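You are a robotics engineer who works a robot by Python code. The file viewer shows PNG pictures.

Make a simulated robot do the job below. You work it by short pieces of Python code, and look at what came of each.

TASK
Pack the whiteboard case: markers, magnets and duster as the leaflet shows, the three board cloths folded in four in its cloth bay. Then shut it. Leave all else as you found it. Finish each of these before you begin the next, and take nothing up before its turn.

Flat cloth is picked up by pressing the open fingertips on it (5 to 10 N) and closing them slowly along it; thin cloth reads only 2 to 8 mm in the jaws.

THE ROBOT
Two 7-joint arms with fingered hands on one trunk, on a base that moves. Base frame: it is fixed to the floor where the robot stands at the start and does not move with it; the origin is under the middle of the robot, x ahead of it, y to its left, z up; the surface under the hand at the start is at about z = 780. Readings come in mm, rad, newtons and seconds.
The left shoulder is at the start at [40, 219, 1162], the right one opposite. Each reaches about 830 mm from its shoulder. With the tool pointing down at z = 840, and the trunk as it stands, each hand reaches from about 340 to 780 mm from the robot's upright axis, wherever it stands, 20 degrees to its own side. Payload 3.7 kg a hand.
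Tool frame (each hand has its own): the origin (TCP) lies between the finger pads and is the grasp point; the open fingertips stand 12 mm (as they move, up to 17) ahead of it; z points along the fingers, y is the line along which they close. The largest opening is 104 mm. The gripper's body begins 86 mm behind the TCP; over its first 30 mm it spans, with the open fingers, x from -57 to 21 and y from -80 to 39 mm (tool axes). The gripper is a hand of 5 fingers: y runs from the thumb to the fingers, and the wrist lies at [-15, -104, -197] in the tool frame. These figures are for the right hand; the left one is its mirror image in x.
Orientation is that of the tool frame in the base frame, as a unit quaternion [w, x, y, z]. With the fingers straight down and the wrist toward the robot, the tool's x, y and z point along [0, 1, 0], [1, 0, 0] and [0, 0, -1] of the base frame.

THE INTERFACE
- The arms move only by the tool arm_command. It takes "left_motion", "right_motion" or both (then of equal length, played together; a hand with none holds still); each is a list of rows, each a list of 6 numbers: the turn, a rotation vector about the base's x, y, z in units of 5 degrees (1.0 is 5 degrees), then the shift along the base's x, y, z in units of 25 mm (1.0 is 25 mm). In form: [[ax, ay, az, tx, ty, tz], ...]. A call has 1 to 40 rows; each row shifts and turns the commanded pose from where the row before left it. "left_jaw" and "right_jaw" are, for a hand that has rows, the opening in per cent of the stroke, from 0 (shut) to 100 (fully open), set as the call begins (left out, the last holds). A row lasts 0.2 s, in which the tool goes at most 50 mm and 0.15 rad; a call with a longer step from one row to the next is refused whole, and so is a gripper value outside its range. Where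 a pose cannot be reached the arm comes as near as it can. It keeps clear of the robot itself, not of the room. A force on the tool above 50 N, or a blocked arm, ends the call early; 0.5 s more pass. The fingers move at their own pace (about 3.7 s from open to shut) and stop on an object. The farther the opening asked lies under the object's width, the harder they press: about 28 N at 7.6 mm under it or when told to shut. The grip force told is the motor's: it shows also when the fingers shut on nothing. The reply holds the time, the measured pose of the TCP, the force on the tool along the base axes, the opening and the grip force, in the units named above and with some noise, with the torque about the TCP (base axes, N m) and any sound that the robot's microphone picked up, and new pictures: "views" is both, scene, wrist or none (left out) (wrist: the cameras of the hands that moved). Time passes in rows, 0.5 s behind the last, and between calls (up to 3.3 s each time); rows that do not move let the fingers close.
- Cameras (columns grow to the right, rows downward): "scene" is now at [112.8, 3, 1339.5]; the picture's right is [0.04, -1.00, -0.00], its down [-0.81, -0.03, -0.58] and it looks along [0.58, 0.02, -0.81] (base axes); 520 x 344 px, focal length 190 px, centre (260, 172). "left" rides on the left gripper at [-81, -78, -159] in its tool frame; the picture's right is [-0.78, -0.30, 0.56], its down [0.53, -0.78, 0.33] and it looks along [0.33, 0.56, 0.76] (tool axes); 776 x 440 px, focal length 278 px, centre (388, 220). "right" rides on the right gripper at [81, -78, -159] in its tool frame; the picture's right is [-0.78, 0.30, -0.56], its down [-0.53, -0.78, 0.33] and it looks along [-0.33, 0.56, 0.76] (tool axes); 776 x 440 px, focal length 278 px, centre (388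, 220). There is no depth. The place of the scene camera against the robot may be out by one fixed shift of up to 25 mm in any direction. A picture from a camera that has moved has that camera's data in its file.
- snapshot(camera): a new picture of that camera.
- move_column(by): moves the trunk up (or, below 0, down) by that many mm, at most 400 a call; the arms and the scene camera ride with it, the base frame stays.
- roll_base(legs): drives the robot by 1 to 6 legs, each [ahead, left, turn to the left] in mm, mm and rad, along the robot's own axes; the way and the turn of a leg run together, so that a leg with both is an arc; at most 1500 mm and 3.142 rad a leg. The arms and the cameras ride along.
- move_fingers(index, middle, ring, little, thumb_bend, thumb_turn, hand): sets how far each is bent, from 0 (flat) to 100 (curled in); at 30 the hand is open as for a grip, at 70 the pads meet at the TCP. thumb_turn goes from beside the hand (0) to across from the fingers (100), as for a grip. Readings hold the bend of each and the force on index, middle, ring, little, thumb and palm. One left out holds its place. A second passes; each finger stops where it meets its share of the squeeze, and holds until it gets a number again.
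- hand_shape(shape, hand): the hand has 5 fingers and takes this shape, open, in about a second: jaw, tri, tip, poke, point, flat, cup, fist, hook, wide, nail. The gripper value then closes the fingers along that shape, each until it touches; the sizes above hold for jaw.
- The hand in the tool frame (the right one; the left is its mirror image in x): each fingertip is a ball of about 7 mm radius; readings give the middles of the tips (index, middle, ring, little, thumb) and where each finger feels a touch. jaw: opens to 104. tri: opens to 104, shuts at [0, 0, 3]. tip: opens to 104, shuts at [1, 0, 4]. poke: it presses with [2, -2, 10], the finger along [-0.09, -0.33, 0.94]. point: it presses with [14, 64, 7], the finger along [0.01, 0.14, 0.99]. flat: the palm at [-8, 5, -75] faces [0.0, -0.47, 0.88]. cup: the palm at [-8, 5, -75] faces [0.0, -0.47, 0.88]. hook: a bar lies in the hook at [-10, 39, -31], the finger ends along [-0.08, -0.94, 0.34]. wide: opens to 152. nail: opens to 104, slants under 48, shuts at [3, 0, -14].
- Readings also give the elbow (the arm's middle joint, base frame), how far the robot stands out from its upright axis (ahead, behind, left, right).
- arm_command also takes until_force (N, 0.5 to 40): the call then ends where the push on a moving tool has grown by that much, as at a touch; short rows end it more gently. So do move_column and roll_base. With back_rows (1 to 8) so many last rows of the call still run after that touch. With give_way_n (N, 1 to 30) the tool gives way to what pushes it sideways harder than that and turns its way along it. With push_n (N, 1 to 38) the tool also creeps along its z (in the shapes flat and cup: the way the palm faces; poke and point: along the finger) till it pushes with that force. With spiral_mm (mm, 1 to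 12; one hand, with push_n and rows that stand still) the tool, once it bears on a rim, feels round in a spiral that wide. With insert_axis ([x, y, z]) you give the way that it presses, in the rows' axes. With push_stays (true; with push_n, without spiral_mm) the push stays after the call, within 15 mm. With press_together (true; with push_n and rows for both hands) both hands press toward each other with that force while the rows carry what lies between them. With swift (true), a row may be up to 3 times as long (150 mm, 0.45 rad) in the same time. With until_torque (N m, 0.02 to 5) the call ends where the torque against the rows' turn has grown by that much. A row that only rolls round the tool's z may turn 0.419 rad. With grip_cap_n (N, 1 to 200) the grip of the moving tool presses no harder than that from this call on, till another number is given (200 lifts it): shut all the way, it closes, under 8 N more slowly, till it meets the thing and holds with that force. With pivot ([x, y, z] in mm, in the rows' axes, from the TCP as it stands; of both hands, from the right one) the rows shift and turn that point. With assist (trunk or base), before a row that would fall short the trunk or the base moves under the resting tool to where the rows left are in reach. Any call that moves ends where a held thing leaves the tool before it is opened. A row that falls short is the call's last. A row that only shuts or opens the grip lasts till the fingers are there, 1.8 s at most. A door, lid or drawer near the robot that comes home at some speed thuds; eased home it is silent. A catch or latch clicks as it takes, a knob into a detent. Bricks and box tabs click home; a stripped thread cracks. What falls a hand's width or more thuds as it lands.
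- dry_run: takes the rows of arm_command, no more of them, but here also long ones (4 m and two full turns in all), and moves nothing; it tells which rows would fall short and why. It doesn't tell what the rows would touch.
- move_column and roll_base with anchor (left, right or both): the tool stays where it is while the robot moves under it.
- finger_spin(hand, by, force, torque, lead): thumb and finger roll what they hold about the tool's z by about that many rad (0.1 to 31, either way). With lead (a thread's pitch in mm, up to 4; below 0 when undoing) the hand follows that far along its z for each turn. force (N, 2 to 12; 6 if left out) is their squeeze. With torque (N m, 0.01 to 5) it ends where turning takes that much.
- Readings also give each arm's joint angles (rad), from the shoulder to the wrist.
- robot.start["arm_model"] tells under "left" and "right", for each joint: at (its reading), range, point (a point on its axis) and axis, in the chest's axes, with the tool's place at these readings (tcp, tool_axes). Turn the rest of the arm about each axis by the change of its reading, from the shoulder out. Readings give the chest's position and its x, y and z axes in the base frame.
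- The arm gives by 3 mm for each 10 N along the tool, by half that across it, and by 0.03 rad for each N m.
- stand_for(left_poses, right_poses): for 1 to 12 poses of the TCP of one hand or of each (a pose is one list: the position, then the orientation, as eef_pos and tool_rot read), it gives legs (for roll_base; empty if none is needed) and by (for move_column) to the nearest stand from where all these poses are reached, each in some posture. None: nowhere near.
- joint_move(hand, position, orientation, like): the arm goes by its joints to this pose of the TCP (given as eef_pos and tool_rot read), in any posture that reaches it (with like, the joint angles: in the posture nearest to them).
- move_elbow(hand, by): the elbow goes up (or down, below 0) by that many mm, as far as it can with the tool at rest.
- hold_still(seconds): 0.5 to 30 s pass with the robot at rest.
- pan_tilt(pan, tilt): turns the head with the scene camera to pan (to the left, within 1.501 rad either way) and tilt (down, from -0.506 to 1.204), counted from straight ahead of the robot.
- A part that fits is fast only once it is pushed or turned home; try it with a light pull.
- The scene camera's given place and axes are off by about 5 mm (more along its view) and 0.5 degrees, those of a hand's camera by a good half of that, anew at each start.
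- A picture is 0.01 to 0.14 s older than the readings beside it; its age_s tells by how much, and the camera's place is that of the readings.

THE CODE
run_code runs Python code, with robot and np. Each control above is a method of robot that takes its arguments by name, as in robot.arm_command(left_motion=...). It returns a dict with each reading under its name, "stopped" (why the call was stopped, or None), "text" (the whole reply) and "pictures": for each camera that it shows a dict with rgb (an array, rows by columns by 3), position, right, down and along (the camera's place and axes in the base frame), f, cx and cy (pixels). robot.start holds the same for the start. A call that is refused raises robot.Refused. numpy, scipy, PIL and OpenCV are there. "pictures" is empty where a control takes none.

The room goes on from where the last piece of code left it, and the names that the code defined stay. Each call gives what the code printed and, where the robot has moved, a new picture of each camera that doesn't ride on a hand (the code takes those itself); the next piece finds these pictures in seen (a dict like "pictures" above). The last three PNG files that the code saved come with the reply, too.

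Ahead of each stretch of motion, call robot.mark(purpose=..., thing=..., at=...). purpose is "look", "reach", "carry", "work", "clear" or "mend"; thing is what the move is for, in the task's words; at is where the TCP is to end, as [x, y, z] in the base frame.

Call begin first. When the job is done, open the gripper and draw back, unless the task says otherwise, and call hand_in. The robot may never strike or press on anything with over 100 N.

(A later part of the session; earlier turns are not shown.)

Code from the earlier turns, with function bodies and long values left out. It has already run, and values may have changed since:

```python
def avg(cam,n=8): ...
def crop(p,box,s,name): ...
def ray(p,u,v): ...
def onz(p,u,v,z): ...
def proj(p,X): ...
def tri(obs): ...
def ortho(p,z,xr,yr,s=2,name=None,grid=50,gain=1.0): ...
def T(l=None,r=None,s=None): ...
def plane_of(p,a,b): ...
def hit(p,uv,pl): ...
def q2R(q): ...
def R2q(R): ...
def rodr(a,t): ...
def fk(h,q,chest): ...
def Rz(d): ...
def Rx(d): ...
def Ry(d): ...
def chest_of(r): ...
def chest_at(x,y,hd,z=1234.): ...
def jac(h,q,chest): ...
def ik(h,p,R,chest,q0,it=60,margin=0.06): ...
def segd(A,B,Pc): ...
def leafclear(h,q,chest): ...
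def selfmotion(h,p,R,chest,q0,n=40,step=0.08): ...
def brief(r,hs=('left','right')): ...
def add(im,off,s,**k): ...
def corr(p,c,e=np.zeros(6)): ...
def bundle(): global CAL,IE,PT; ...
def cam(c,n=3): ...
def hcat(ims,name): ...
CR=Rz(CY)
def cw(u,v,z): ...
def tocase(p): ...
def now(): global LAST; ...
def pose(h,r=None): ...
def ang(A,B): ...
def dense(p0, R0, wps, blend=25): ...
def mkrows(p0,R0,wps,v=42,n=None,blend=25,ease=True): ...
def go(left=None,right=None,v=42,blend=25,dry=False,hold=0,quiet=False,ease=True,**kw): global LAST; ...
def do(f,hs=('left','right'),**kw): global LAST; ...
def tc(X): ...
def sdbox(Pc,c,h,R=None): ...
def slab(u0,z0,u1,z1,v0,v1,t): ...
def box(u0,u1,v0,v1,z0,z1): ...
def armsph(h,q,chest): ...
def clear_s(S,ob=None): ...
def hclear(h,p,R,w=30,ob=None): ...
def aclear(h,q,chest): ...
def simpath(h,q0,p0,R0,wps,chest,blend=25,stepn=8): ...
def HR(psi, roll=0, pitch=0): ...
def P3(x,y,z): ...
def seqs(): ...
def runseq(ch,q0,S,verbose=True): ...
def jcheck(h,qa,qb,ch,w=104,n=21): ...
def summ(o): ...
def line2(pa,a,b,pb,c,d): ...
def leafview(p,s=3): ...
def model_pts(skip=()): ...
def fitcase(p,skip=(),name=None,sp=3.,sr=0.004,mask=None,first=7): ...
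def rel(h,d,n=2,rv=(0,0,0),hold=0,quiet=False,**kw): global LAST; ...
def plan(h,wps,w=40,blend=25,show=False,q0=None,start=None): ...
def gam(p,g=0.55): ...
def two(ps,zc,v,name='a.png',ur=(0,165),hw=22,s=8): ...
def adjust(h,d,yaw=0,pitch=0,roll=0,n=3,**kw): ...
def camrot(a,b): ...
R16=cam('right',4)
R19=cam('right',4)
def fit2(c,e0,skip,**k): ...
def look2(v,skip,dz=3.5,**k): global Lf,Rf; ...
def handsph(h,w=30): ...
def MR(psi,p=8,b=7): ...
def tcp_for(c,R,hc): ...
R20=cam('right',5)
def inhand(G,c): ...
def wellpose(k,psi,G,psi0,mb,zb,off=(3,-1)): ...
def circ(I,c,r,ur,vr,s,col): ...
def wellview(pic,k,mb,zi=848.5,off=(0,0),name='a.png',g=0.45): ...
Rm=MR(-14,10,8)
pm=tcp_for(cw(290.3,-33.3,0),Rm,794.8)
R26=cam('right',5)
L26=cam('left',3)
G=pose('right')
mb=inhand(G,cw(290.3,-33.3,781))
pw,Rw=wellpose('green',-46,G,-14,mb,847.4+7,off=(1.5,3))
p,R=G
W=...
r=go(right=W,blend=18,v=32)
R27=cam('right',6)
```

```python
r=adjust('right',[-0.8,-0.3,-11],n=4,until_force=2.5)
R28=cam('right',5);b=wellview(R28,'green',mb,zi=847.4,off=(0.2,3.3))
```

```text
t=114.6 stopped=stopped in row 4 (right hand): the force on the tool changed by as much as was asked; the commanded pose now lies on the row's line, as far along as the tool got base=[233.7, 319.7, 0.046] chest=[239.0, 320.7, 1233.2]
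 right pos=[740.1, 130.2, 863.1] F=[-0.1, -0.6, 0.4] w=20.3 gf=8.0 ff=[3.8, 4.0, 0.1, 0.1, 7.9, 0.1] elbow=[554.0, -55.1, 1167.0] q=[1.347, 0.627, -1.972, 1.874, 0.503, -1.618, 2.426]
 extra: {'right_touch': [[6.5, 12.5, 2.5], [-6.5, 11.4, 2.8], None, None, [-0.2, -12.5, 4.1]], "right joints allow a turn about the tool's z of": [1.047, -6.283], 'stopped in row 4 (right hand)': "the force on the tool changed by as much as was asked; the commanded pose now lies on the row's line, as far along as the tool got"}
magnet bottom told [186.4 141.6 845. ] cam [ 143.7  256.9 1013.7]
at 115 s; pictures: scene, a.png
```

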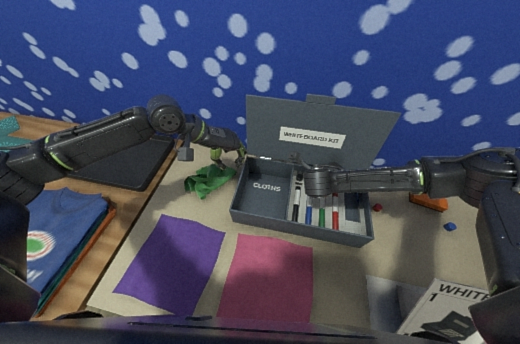

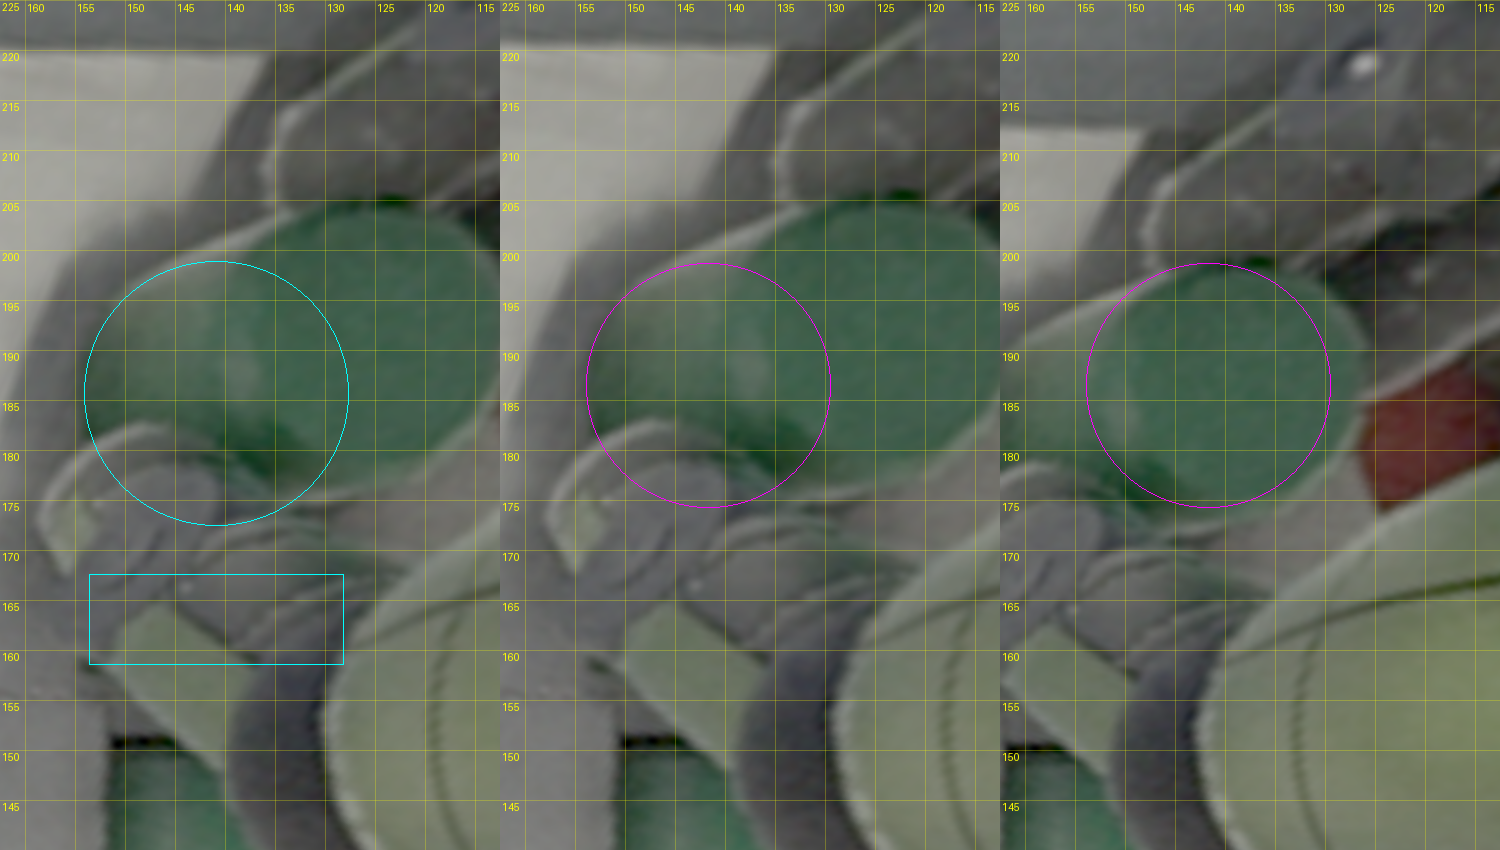

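```python
r=rel('right',[0,0,0],n=1,right_jaw=26)
R29=cam('right',4);crop(gam(R29,.5),(280,200,440,360),5,'b.png')
cb=onz(R19,653/2,319/2,801);print(cb,onz(R20,732/2,818/2,801),tc(onz(R20,732/2,818/2,801)))
p,R=pose('right');Rm=MR(-55,9,8);pm=tcp_for(cb,Rm,794.8)
W=[(p+[0,0,22],R),(p+CR@[-14,-6,62],R),(cw(160,-40,935),MR(-50,9,8)),(pm+Rm@[0,0,-115],Rm),(pm+Rm@[0,0,-45],Rm)]
q=plan('right',W,w=33,blend=16,show=8)
plan('right',[(pm,Rm)],q0=q,start=W[-1],w=33)
```

```text
t=116.2 stopped=None base=[233.7, 319.7, 0.046] chest=[238.7, 320.9, 1233.2]
 right pos=[740.1, 129.7, 863.3] F=[-0.3, -0.2, 2.8] w=28.0 gf=0.0 ff=[0.1, 0.0, 0.0, 0.0, 2.5, 0.0] elbow=[552.9, -55.2, 1167.0] q=[1.347, 0.628, -1.972, 1.874, 0.501, -1.616, 2.424]
 extra: {'left_mean force': [0.03, 0.2, -0.26], 'right_mean force': [-0.2, -0.59, 1.22], 'right_touch': [None, None, None, None, [-5.6, -22.2, 11.1]], "right joints allow a turn about the tool's z of": [1.047, -6.283]}
[ 634.2 -297.9  801. ] [682.8 -75.5 801. ] [152.8 -70.7 801. ]
right fail 0 arm (16.2, 'leaf', 14) hand (1.0, 'back', 16) @0/58 lim 0.30 j6 jump 0.06 min|q6| 0.67 q [1.48, 1.61, -2.25, 1.65, 0.26, -0.67, 2.11] elbow [ 304. -213. 1221.]
    [740. 130. 863.] [1.34, 0.63, -1.97, 1.86, 0.5, -1.61, 2.42] (96.2, 'leaf', 4) (1.0, 'back', 16)
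    [722. 110. 926.] [1.46, 0.75, -1.93, 2.06, 0.58, -1.7, 2.37] (116.2, 'leaf', 4) (35.4, 'lid', 18)
    [708.  31. 931.] [1.5, 1.01, -1.98, 2.14, 0.53, -1.58, 2.29] (113.2, 'leaf', 7) (42.1, 'lid', 18)
    [692. -48. 934.] [1.54, 1.27, -2.01, 2.16, 0.48, -1.43, 2.15] (98.8, 'leaf', 13) (48.6, 'rwall', 13)
    [ 667. -123.  927.] [1.55, 1.5, -2.04, 2.13, 0.42, -1.25, 2.03] (75.8, 'leaf', 14) (104.6, 'rwall', 13)
    [ 642. -199.  920.] [1.54, 1.68, -2.04, 2.03, 0.41, -1.04, 1.9] (56.8, 'leaf', 14) (111.5, 'leaf', 0)
    [ 617. -275.  913.] [1.53, 1.79, -2.04, 1.87, 0.45, -0.83, 1.77] (43.2, 'leaf', 15) (95.5, 'leaf', 0)
    [ 623. -296.  851.] [1.49, 1.64, -2.23, 1.67, 0.28, -0.68, 2.06] (17.1, 'leaf', 14) (106.2, 'wallR', 9)
right fail 0 arm (13.2, 'leaf', 13) hand (104.9, 'wallR', 9) @4/6 lim 0.24 j3 jump 0.07 min|q6| 0.61 q [1.38, 1.45, -2.33, 1.5, 0.13, -0.61, 2.4] elbow [ 352. -206. 1210.]
at 116 s; pictures: scene, b.png
```

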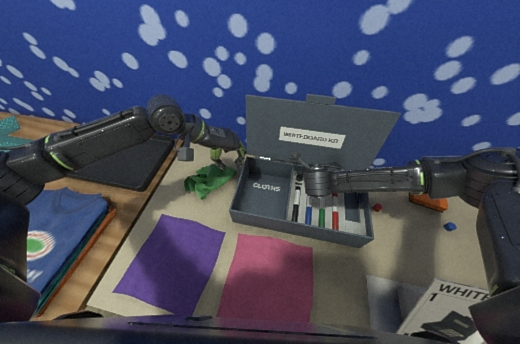

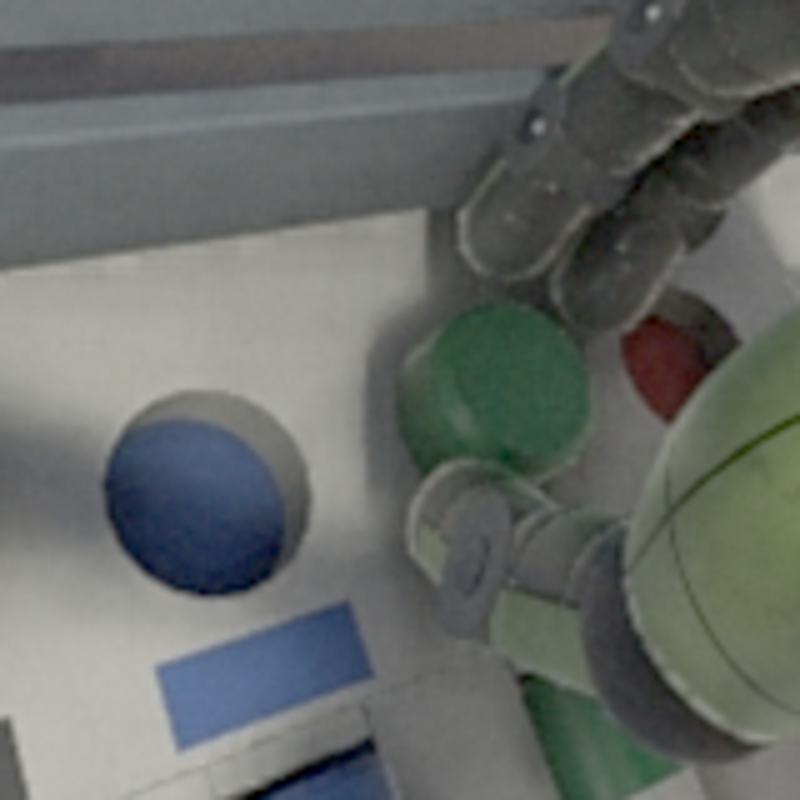

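```python
for ps in(-80,-90,-100):
    Rm=MR(ps,8,6);pm=tcp_for(cb,Rm,794.8)
    W=[(p+[0,0,22],R),(p+CR@[-14,-6,62],R),(cw(160,-60,935),MR(-55,9,7)),(pm+Rm@[0,0,-115],Rm),(pm+Rm@[0,0,-45],Rm)]
    q=plan('right',W,w=33,blend=16);plan('right',[(pm,Rm)],q0=q,start=W[-1],w=33)
```

```text
right fail 0 arm (50.8, 'leaf', 12) hand (1.0, 'back', 16) @0/57 lim 0.30 j6 jump 0.03 min|q6| 1.07 q [1.41, 1.45, -2.13, 1.62, 0.56, -1.07, 2.26] elbow [ 355. -206. 1215.]
right fail 0 arm (44.0, 'leaf', 12) hand (113.7, 'wallR', 15) @5/6 lim 0.39 j3 jump 0.04 min|q6| 0.97 q [1.31, 1.33, -2.18, 1.48, 0.55, -0.97, 2.38] elbow [ 387. -195. 1199.]
right fail 0 arm (62.4, 'leaf', 12) hand (1.0, 'back', 16) @0/57 lim 0.30 j6 jump 0.03 min|q6| 1.19 q [1.39, 1.38, -2.1, 1.57, 0.67, -1.19, 2.34] elbow [ 375. -200. 1211.]
right fail 0 arm (54.8, 'leaf', 11) hand (114.6, 'wallR', 15) @5/6 lim 0.43 j3 jump 0.04 min|q6| 1.08 q [1.29, 1.27, -2.14, 1.43, 0.68, -1.08, 2.43] elbow [ 403. -189. 1193.]
right fail 0 arm (73.9, 'leaf', 11) hand (1.0, 'back', 16) @0/60 lim 0.30 j6 jump 0.03 min|q6| 1.30 q [1.38, 1.32, -2.06, 1.5, 0.79, -1.3, 2.42] elbow [ 395. -193. 1206.]
right fail 0 arm (65.4, 'leaf', 11) hand (105.1, 'wallB', 24) @5/6 lim 0.47 j3 jump 0.04 min|q6| 1.18 q [1.27, 1.21, -2.09, 1.35, 0.81, -1.18, 2.48] elbow [ 419. -181. 1187.]
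at 116 s; pictures: none, as the robot has not moved
```

```python
Rm=MR(-85,8,6);pm=tcp_for(cb,Rm,795.2)
W=[(p+[0,0,22],R),(p+CR@[-14,-6,62],R),(cw(160,-60,935),MR(-55,9,7)),(pm+Rm@[0,0,-115],Rm),(pm+Rm@[0,0,-45],Rm)]
t=go(right=W,dry=True,blend=16);assert t.startswith('every')
robot.mark(purpose='reach',thing='blue magnet',at=pm.tolist())
r=go(right=W,blend=16,v=38)
R30=cam('right',5);crop(gam(R30,0.65),(0,0,776,440),2,'a.png')
c=tc(cb);print(c)
hcat([ortho(tocase(gam(R30)),z,(90,170),(-340,-260),8,grid=5) for z in(801,781)],'c.png')
```

```text
15 rows: every row is in reach
right fingertips at the last pose, as now bent (base frame): [[639.0, -313.0, 843.0], [623.0, -314.0, 841.0], [596.0, -283.0, 905.0], [583.0, -282.0, 908.0], [627.0, -273.0, 838.0]]
t=120.1 stopped=None base=[233.7, 319.7, 0.046] chest=[237.9, 318.7, 1232.9]
 right pos=[627.8, -294.8, 842.1] F=[0.0, -0.8, -0.2] w=26.2 gf=0.1 ff=[0.0, 0.0, 0.0, 0.1, 0.0, 0.1] elbow=[361.2, -205.0, 1213.2] q=[1.414, 1.428, -2.124, 1.613, 0.609, -1.138, 2.304]
 extra: {"right joints allow a turn about the tool's z of": [2.094, -1.396]}
[ 129.7 -297.2  801. ]
at 120 s; pictures: scene, a.png, c.png
```

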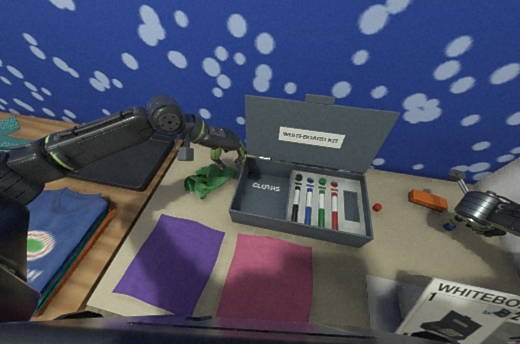

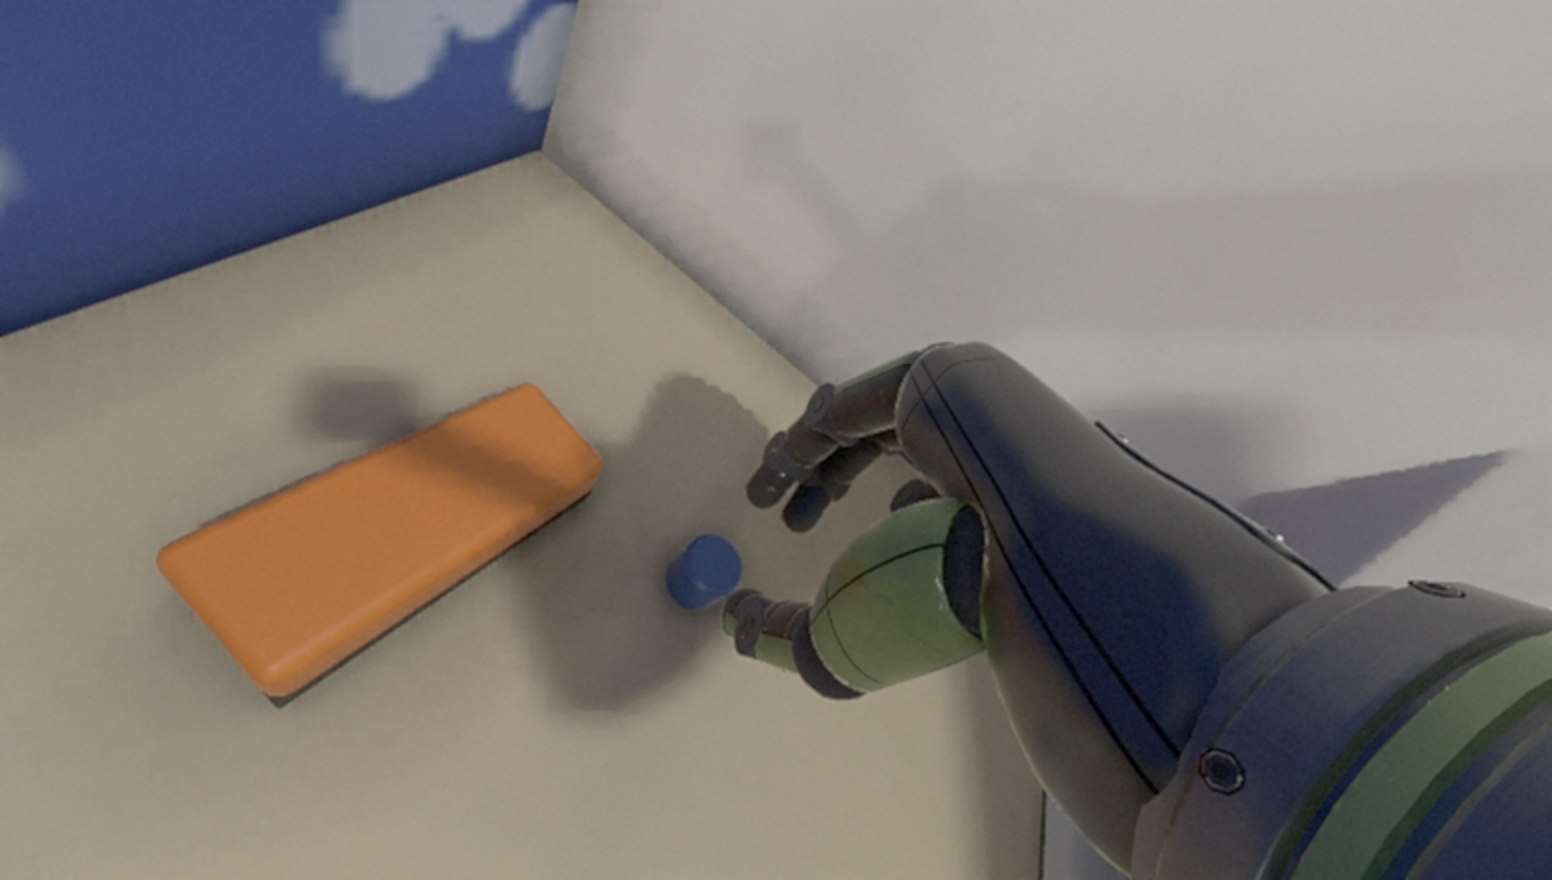

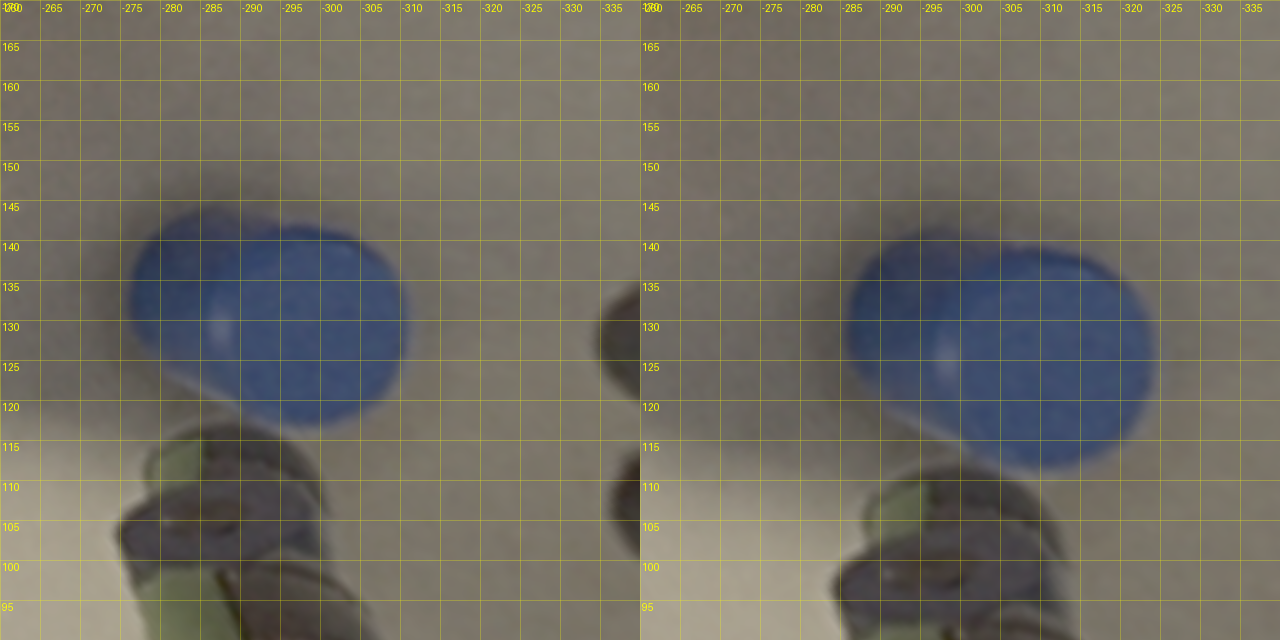

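```python
def pickmag(u,v,Rm,hc=795.2):
    pm=tcp_for(cw(u,v,0),Rm,hc)
    r=go(right=[(pm+Rm@[0,0,-10],Rm)],v=16,quiet=True,right_jaw=33)
    r=go(right=[(pm,Rm)],v=5,until_force=3,ease=False,quiet=True);print(r['stopped'])
    r=rel('right',[0,0,0],n=1,right_jaw=0,grip_cap_n=8);print(r['right_fingertips'])
    assert 14<r['right_grip_width']<23
    G=pose('right');mb=inhand(G,cw(u,v,781));print(mb);return G,mb
G,mb=pickmag(129.3,-298.4,Rm)
pw,Rw=wellpose('blue',-50,G,-85,mb,847.4+7,off=(0.8,3))
p,R=G
W=[(p+R@[0,0,-125],R),(cw(160,-40,935),Rz(28)@R),(pw+CR@[-20,-25,55],Rw),(pw+CR@[-5,-2,25],Rw),(pw,Rw)]
q=plan('right',W,w=18,blend=18)
t=go(right=W,dry=True,blend=18);assert t.startswith('every')
robot.mark(purpose='carry',thing='blue magnet',at=(pw-[0,0,9]).tolist())
r=go(right=W,blend=18,v=38);print(r['right_fingertips'])
R31=cam('right',6);b=wellview(R31,'blue',mb,zi=847.4,off=(0.8,3.4))
```

```text
None
t=124.4 stopped=None base=[233.7, 319.7, 0.046] chest=[238.1, 318.8, 1232.8]
 right pos=[633.4, -299.4, 798.7] F=[0.0, -0.9, 0.1] w=20.6 gf=6.6 ff=[2.3, 3.0, 0.0, 0.0, 5.1, 0.1] elbow=[392.1, -194.0, 1195.9] q=[1.293, 1.312, -2.138, 1.466, 0.614, -1.04, 2.393]
 extra: {'left_mean force': [0.23, 0.32, -0.19], 'right_mean force': [-0.08, -0.89, -0.02], 'right_touch': [[6.0, 13.7, 2.5], [-4.7, 13.0, 3.9], None, None, [0.1, -11.0, 3.8]], "right joints allow a turn about the tool's z of": [1.745, -1.222]}
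[[8.0, 18.5, 4.3], [-9.6, 16.7, 4.0], [-24.7, -7.3, -59.6], [-35.9, -6.3, -66.2], [0.0, -16.8, 3.4]]
[-1.4 -2.7 17.4]
right fail 0 arm (49.5, 'leaf', 11) hand (7.5, 'back', 16) @64/65 lim 0.23 j6 jump 0.04 min|q6| 1.04 q [1.36, 0.47, -1.91, 1.75, 0.67, -1.69, 2.42] elbow [ 575.  -12. 1166.]
17 rows: every row is in reach
right fingertips at the last pose, as now bent (base frame): [[764.0, 164.0, 871.0], [749.0, 153.0, 869.0], [712.0, 164.0, 927.0], [702.0, 157.0, 932.0], [735.0, 185.0, 866.0]]
t=129.3 stopped=None base=[233.7, 319.7, 0.046] chest=[238.9, 321.1, 1233.0]
 right pos=[744.6, 172.0, 872.1] F=[-0.3, -0.7, -0.4] w=19.6 gf=7.6 ff=[2.7, 4.1, 0.0, 0.0, 6.9, 0.0] elbow=[572.0, -15.0, 1161.9] q=[1.342, 0.489, -1.887, 1.77, 0.649, -1.707, 2.414]
 extra: {'right_touch': [[7.3, 13.1, 3.1], [-5.6, 13.0, 3.2], None, None, [0.3, -10.7, 4.2]], "right joints allow a turn about the tool's z of": [1.047, -1.92]}
[[8.0, 18.5, 4.3], [-9.6, 16.7, 4.0], [-25.3, -4.2, -65.9], [-36.7, -5.9, -70.0], [0.0, -16.8, 3.4]]
magnet bottom told [186.2 182.7 854.4] cam [ 161.1  301.4 1024.7]
at 129 s; pictures: scene, a.png
```

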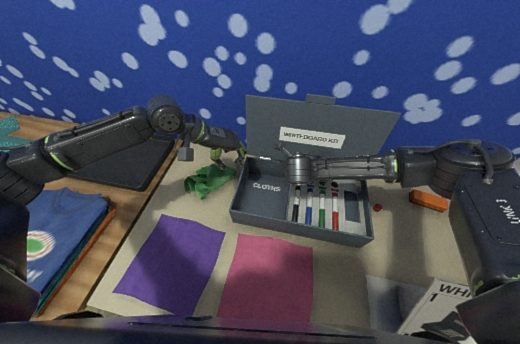

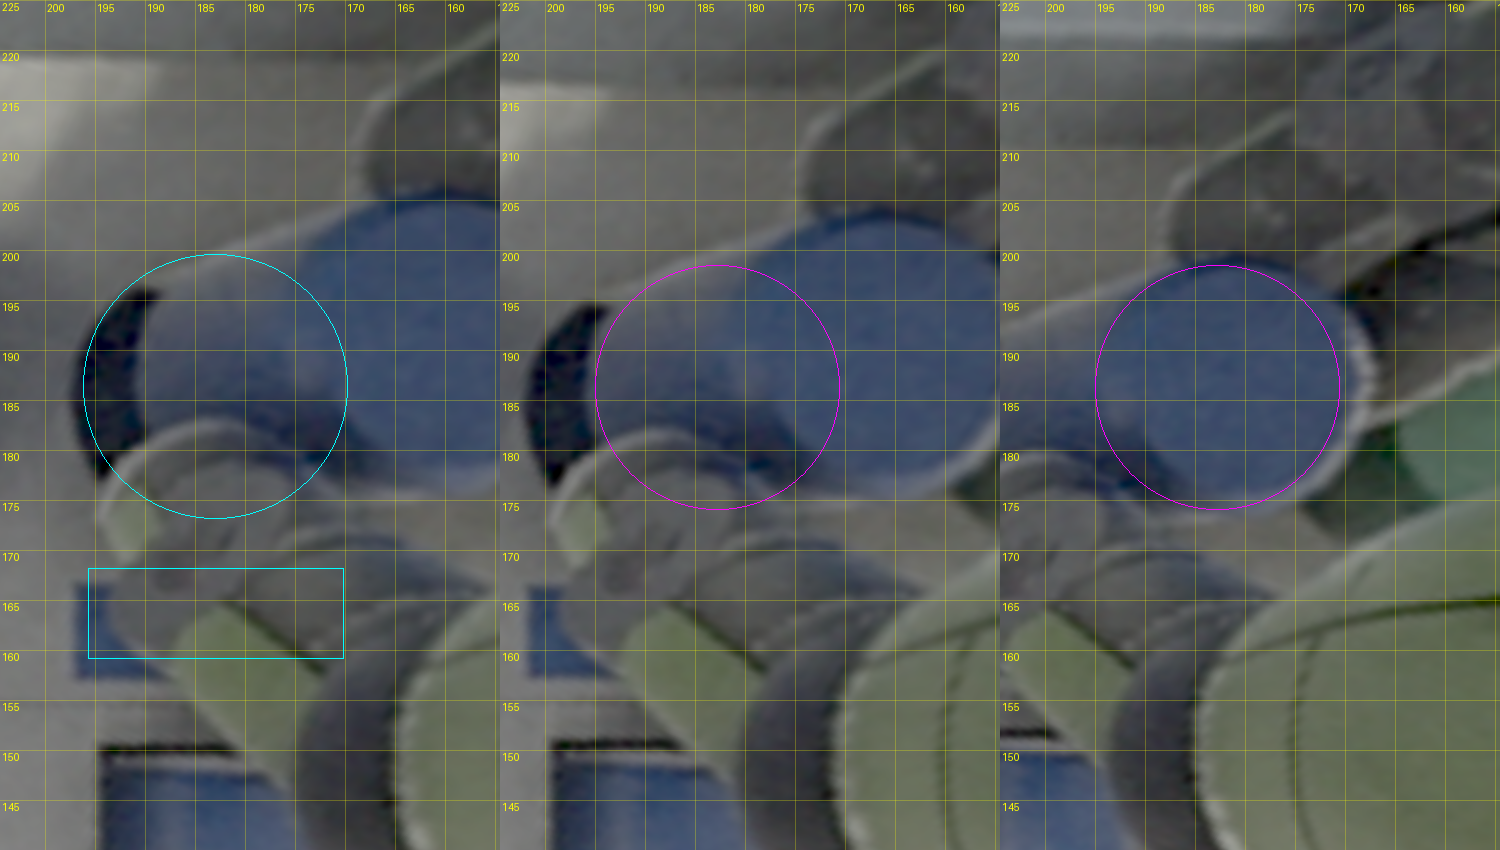

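```python
r=adjust('right',[-1.6,0.7,-11],n=4,until_force=2.5)
R32=cam('right',5);b=wellview(R32,'blue',mb,zi=847.4,off=(-0.8,4.7))
```

```text
t=131.0 stopped=stopped in row 4 (right hand): the force on the tool changed by as much as was asked; the commanded pose now lies on the row's line, as far along as the tool got base=[233.7, 319.7, 0.046] chest=[238.8, 321.1, 1233.0]
 right pos=[743.7, 172.4, 862.3] F=[-0.4, -0.7, 0.2] w=19.9 gf=8.1 ff=[2.8, 4.0, 0.0, 0.0, 7.4, 0.0] elbow=[572.0, -13.0, 1156.1] q=[1.321, 0.482, -1.89, 1.752, 0.634, -1.696, 2.419]
 extra: {'right_touch': [[7.4, 12.9, 3.0], [-5.7, 12.7, 3.6], None, None, [0.3, -12.1, 4.5]], "right joints allow a turn about the tool's z of": [1.047, -1.92], 'stopped in row 4 (right hand)': "the force on the tool changed by as much as was asked; the commanded pose now lies on the row's line, as far along as the tool got"}
magnet bottom told [185.3 183.  844.6] cam [ 160.3  302.2 1014.8]
at 131 s; pictures: scene, a.png
```

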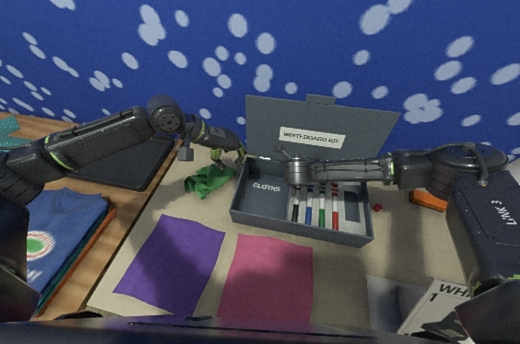

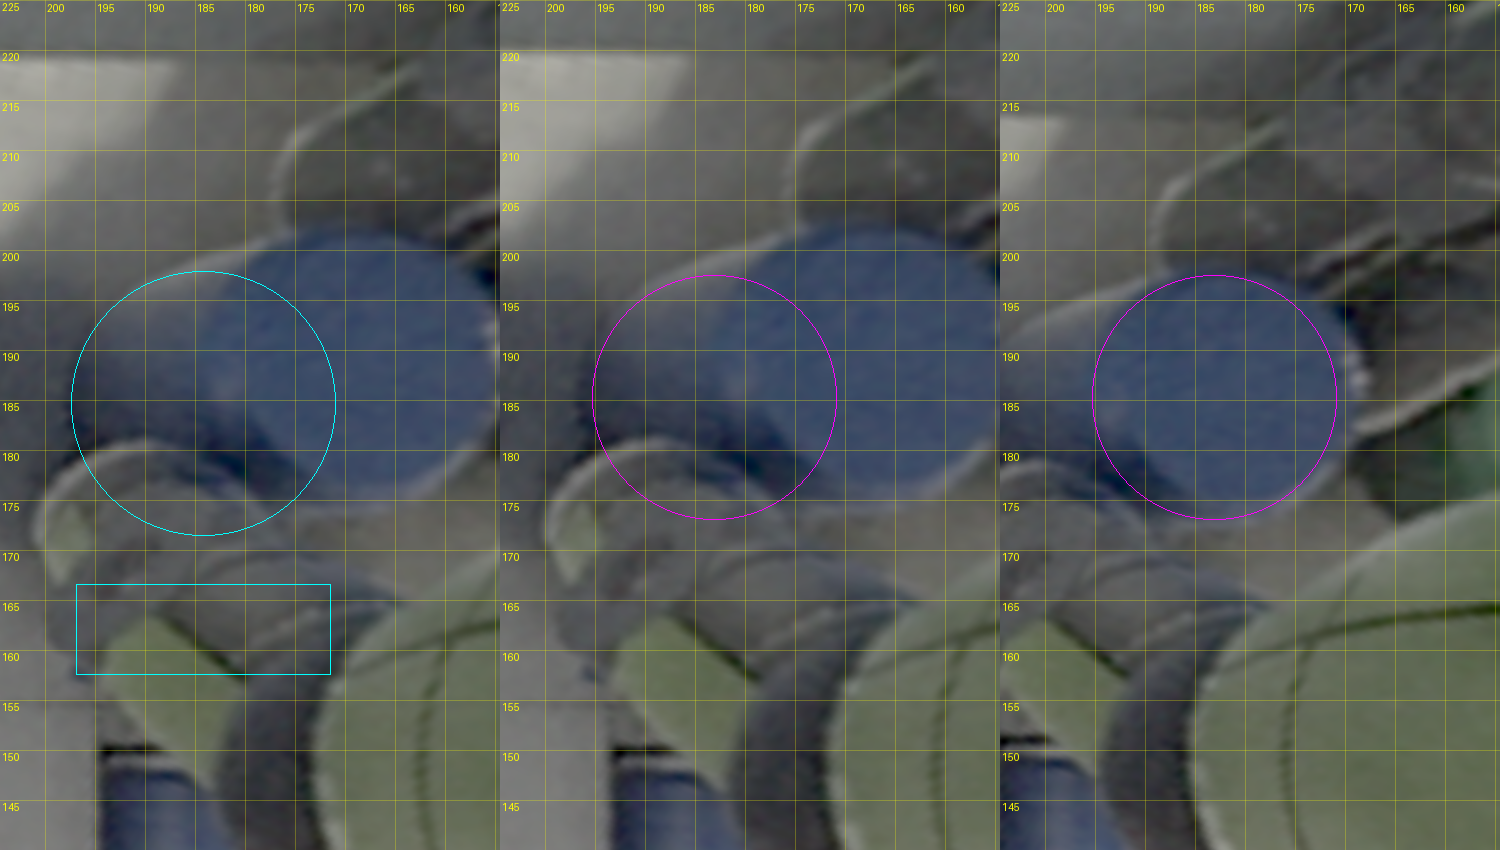

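```python
r=rel('right',[0,0,0],n=1,right_jaw=26)
R33=cam('right',4);crop(gam(R33,.5),(280,200,440,360),5,'b.png')
p,R=pose('right');Rm=MR(-35,8,6);pm=tcp_for(cw(152.5,-69.5,0),Rm,795.2)
W=[(p+[0,0,22],R),(p+CR@[-14,-6,62],R),(pm+Rm@[0,0,-135],Rm),(pm+Rm@[0,0,-45],Rm)]
q=plan('right',W,w=33,blend=16,show=8)
plan('right',[(pm,Rm)],q0=q,start=W[-1],w=33)
```

```text
t=132.1 stopped=None base=[233.7, 319.7, 0.046] chest=[238.8, 321.1, 1233.0]
 right pos=[743.8, 172.5, 862.5] F=[-0.3, -0.8, 0.6] w=26.6 gf=0.1 ff=[0.0, 0.0, 0.1, 0.0, 0.5, 0.1] elbow=[572.0, -13.0, 1156.1] q=[1.321, 0.482, -1.89, 1.752, 0.634, -1.696, 2.419]
 extra: {'left_mean force': [-0.01, 0.32, -0.23], 'right_mean force': [-0.28, -0.69, 0.44], 'right_touch': [None, None, None, None, [2.1, -22.4, 11.7]], "right joints allow a turn about the tool's z of": [1.047, -1.92]}
right fail 0 arm (42.4, 'leaf', 13) hand (2.1, 'back', 16) @0/42 lim 0.21 j6 jump 0.04 min|q6| 1.02 q [1.37, 1.33, -2.13, 2.01, 0.18, -1.02, 2.12] elbow [ 391. -194. 1205.]
    [744. 172. 863.] [1.32, 0.48, -1.89, 1.74, 0.63, -1.69, 2.41] (93.6, 'leaf', 4) (2.1, 'back', 16)
    [725. 153. 925.] [1.43, 0.6, -1.85, 1.96, 0.7, -1.79, 2.38] (111.8, 'leaf', 3) (37.9, 'lid', 18)
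    [703.  76. 927.] [1.47, 0.9, -1.93, 2.14, 0.58, -1.64, 2.27] (116.2, 'leaf', 4) (50.6, 'lid', 18)
    [680.  -1. 930.] [1.51, 1.22, -2.0, 2.24, 0.45, -1.42, 2.08] (87.8, 'leaf', 17) (39.4, 'rwall', 13)
    [661. -73. 926.] [1.53, 1.51, -2.04, 2.22, 0.38, -1.13, 1.85] (62.2, 'leaf', 17) (65.2, 'rwall', 13)
    [674. -75. 850.] [1.38, 1.34, -2.13, 2.03, 0.19, -1.03, 2.1] (43.7, 'leaf', 13) (40.8, 'rwall', 11)
right fail 0 arm (38.0, 'leaf', 12) hand (30.8, 'rwall', 10) @4/6 lim 0.42 j3 jump 0.03 min|q6| 0.98 q [1.27, 1.21, -2.15, 1.87, 0.1, -0.98, 2.25] elbow [ 418. -181. 1186.]
at 132 s; pictures: scene, b.png
```

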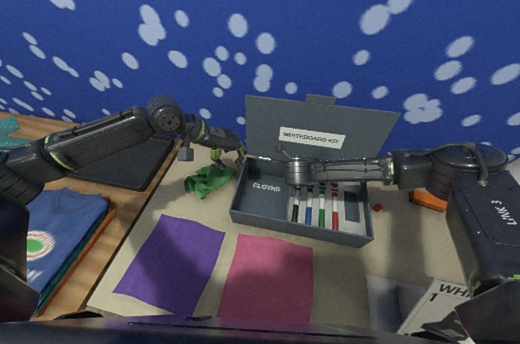

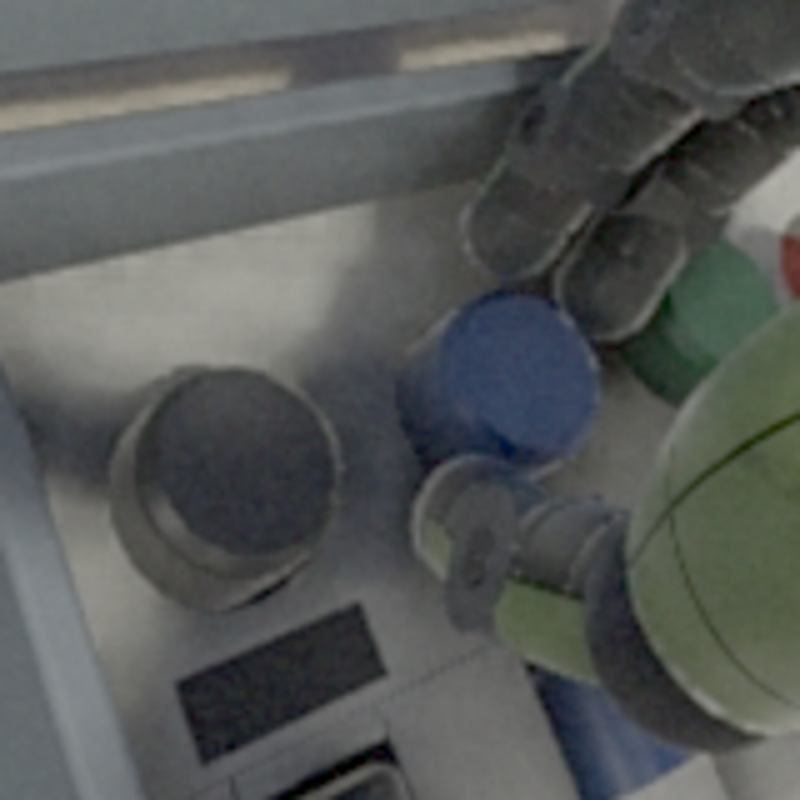

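```python
robot.mark(purpose='reach',thing='red magnet',at=pm.tolist())
r=go(right=W,blend=16,v=38)
R34=cam('right',5)
hcat([ortho(tocase(gam(R34)),z,(115,195),(-110,-30),8,grid=5) for z in(801,781)],'c.png')
crop(gam(cam('left',3),0.7),(390,0,620,200),5,'b.png')
```

```text
t=135.8 stopped=None base=[233.7, 319.7, 0.046] chest=[238.2, 319.5, 1233.5]
 right pos=[674.7, -75.5, 843.4] F=[-0.5, -0.3, 0.1] w=28.0 gf=0.0 ff=[0.1, 0.0, 0.0, 0.0, 0.1, 0.0] elbow=[387.9, -196.1, 1203.9] q=[1.351, 1.335, -2.114, 2.019, 0.169, -1.03, 2.115]
 extra: {"right joints allow a turn about the tool's z of": [1.571, -6.109]}
at 136 s; pictures: scene, c.png, b.png
```

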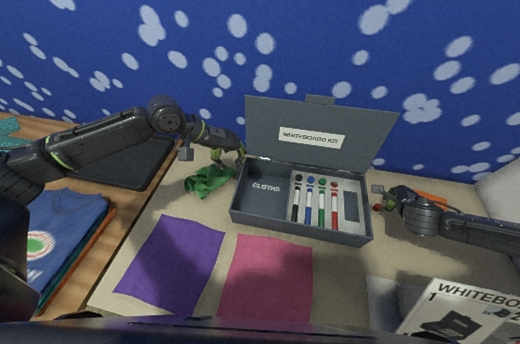

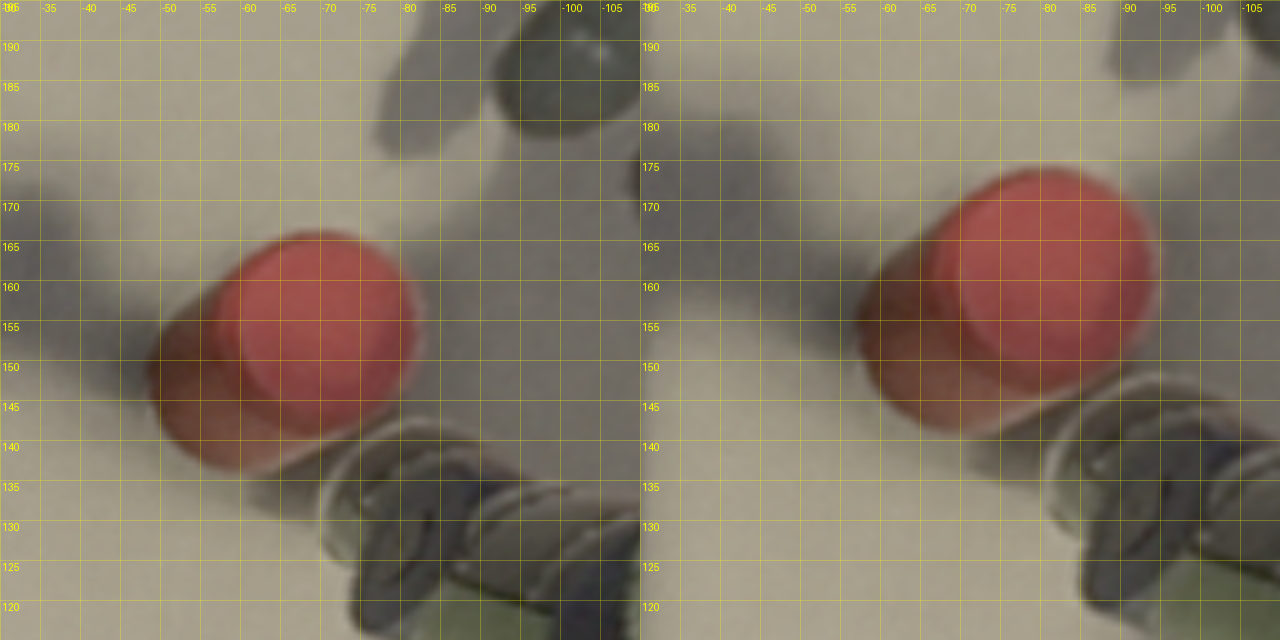

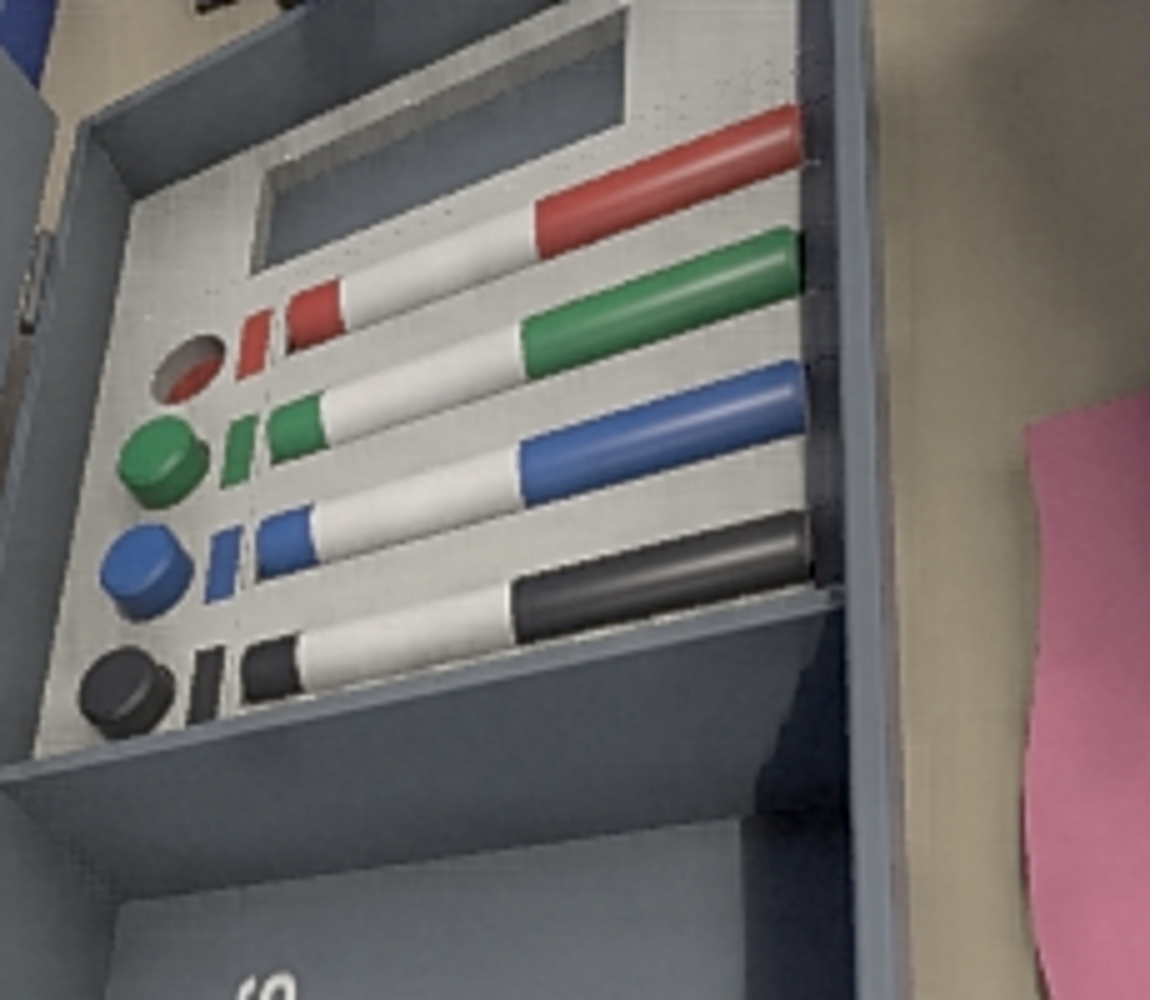

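```python
G,mb=pickmag(153.4,-69.6,Rm)
pw,Rw=wellpose('red',-48,G,-35,mb,847.4+7,off=(-0.3,3.3))
p,R=G
W=[(p+R@[0,0,-135],R),(pw+CR@[-20,-30,58],Rw),(pw+CR@[-5,-2,25],Rw),(pw,Rw)]
q=plan('right',W,w=18,blend=18)
t=go(right=W,dry=True,blend=18);assert t.startswith('every')
robot.mark(purpose='carry',thing='red magnet',at=(pw-[0,0,9]).tolist())
r=go(right=W,blend=18,v=36);print(r['right_fingertips'])
R35=cam('right',6);b=wellview(R35,'red',mb,zi=847.4,off=(-0.3,3.6))
```

```text
None
t=139.7 stopped=None base=[233.7, 319.7, 0.046] chest=[238.3, 319.6, 1233.5]
 right pos=[683.9, -75.2, 798.7] F=[-0.5, -0.6, 0.0] w=19.9 gf=8.5 ff=[3.8, 4.9, 0.1, 0.0, 8.0, 0.1] elbow=[416.1, -182.8, 1183.8] q=[1.241, 1.22, -2.107, 1.876, 0.108, -0.993, 2.218]
 extra: {'left_mean force': [0.09, 0.29, -0.21], 'right_mean force': [-0.48, -0.58, 0.12], 'right_touch': [[5.9, 12.2, 3.0], [-6.2, 10.6, 2.6], None, None, [0.0, -12.9, 4.2]], "right joints allow a turn about the tool's z of": [1.745, -1.047]}
[[7.9, 14.9, 3.9], [-9.6, 14.4, 4.5], [-24.8, -6.8, -61.2], [-36.7, -8.2, -65.8], [0.8, -18.5, 2.6]]
[-1.3 -3.1 17.4]
right fail 0 arm (37.8, 'leaf', 12) hand (8.0, 'back', 16) @35/36 lim 0.28 j4 jump 0.04 min|q6| 0.99 q [1.35, 0.75, -1.93, 1.9, 0.55, -1.58, 2.32] elbow [ 534.  -87. 1174.]
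10 rows: every row is in reach
right fingertips at the last pose, as now bent (base frame): [[750.0, 82.0, 871.0], [738.0, 71.0, 869.0], [701.0, 79.0, 929.0], [691.0, 73.0, 932.0], [724.0, 102.0, 867.0]]
t=142.6 stopped=None base=[233.7, 319.7, 0.046] chest=[238.9, 320.5, 1233.6]
 right pos=[734.1, 89.4, 872.2] F=[-0.2, -0.8, -0.3] w=19.6 gf=7.8 ff=[3.0, 4.6, 0.0, 0.1, 7.2, 0.0] elbow=[535.0, -86.0, 1179.1] q=[1.375, 0.745, -1.953, 1.913, 0.559, -1.585, 2.346]
 extra: {'right_touch': [[6.6, 11.1, 2.6], [-7.4, 10.6, 4.2], None, None, [-0.7, -13.4, 3.3]], "right joints allow a turn about the tool's z of": [1.047, -1.571]}
[[9.1, 16.5, 3.7], [-8.6, 16.2, 3.6], [-25.1, -4.6, -66.1], [-36.8, -5.7, -70.4], [0.8, -18.5, 2.6]]
magnet bottom told [184.8  99.7 854.5] cam [ 156.   217.6 1024.5]
at 143 s; pictures: scene, a.png
```

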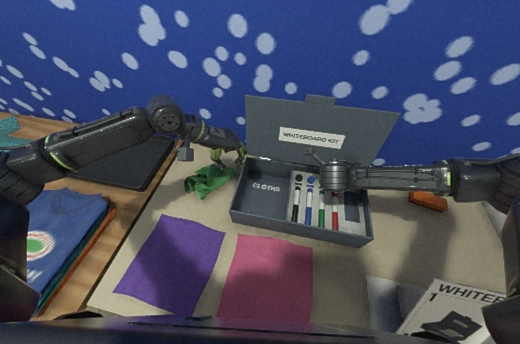

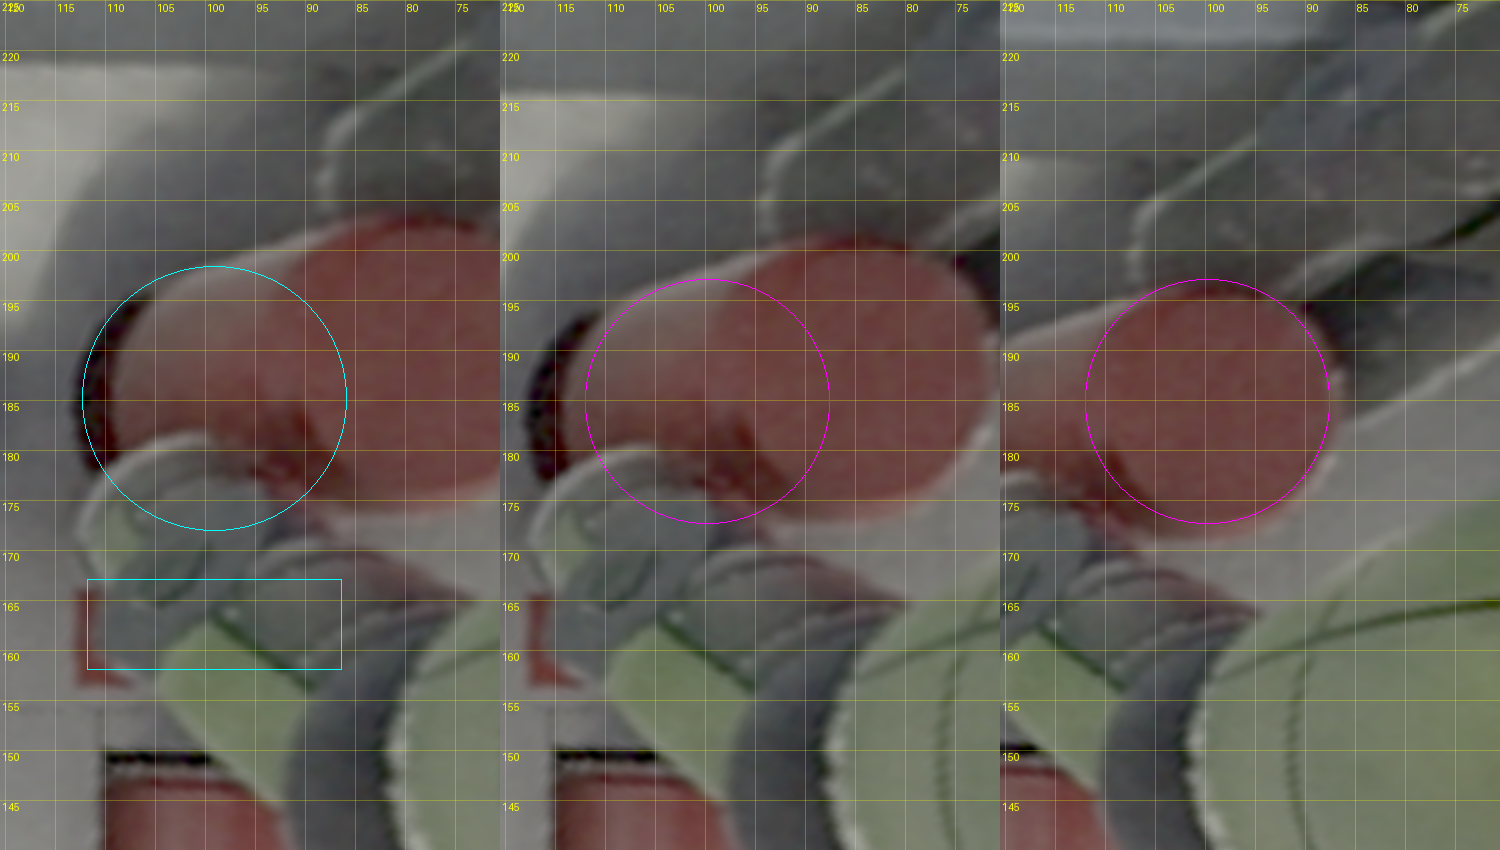

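```python
r=adjust('right',[-0.7,-1.4,-11],n=4,until_force=2.5)
R36=cam('right',5);b=wellview(R36,'red',mb,zi=847.4,off=(-1.6,4.7))
hcat([ortho(tocase(gam(p_)),z,(170,300),(-320,-170),4,grid=10) for p_,z in((R19,781),(R19,809),(R30,809))],'b.png')
print(tri([(R19,317/2,441/2),(R30,279/2,707/2),(R16,647/2,423/2)]),tri([(R19,441/2,153/2),(R30,527/2,382/2),(R16,735/2,230/2)]))
print([tc(onz(R19,u/2,v/2,781)) for u,v in((317,441),(176,354),(527,267))])
```

```text
t=143.8 stopped=None base=[233.7, 319.7, 0.046] chest=[238.8, 320.6, 1233.6]
 right pos=[733.5, 88.0, 862.4] F=[-0.5, -0.1, 1.9] w=19.6 gf=8.2 ff=[2.9, 4.5, 0.0, 0.1, 8.9, 0.0] elbow=[535.0, -85.0, 1172.9] q=[1.353, 0.742, -1.958, 1.897, 0.538, -1.573, 2.356]
 extra: {'right_touch': [[5.8, 11.0, 3.5], [-7.1, 11.0, 3.4], None, None, [-0.4, -14.0, 5.6]], "right joints allow a turn about the tool's z of": [1.222, -1.745]}
magnet bottom told [184.4  98.3 844.7] cam [ 154.9  216.3 1014.7]
(array([ 725.9, -203.6,  782.9]), [0.8, 0.5, 0.3]) (array([ 731.4, -317.5,  811.5]), [0.7, 0.6, 1.0])
[array([ 211.3, -193.9,  781. ]), array([ 255.4, -203.3,  781. ]), array([ 186.8, -301.9,  781. ])]
at 144 s; pictures: scene, a.png, b.png
```

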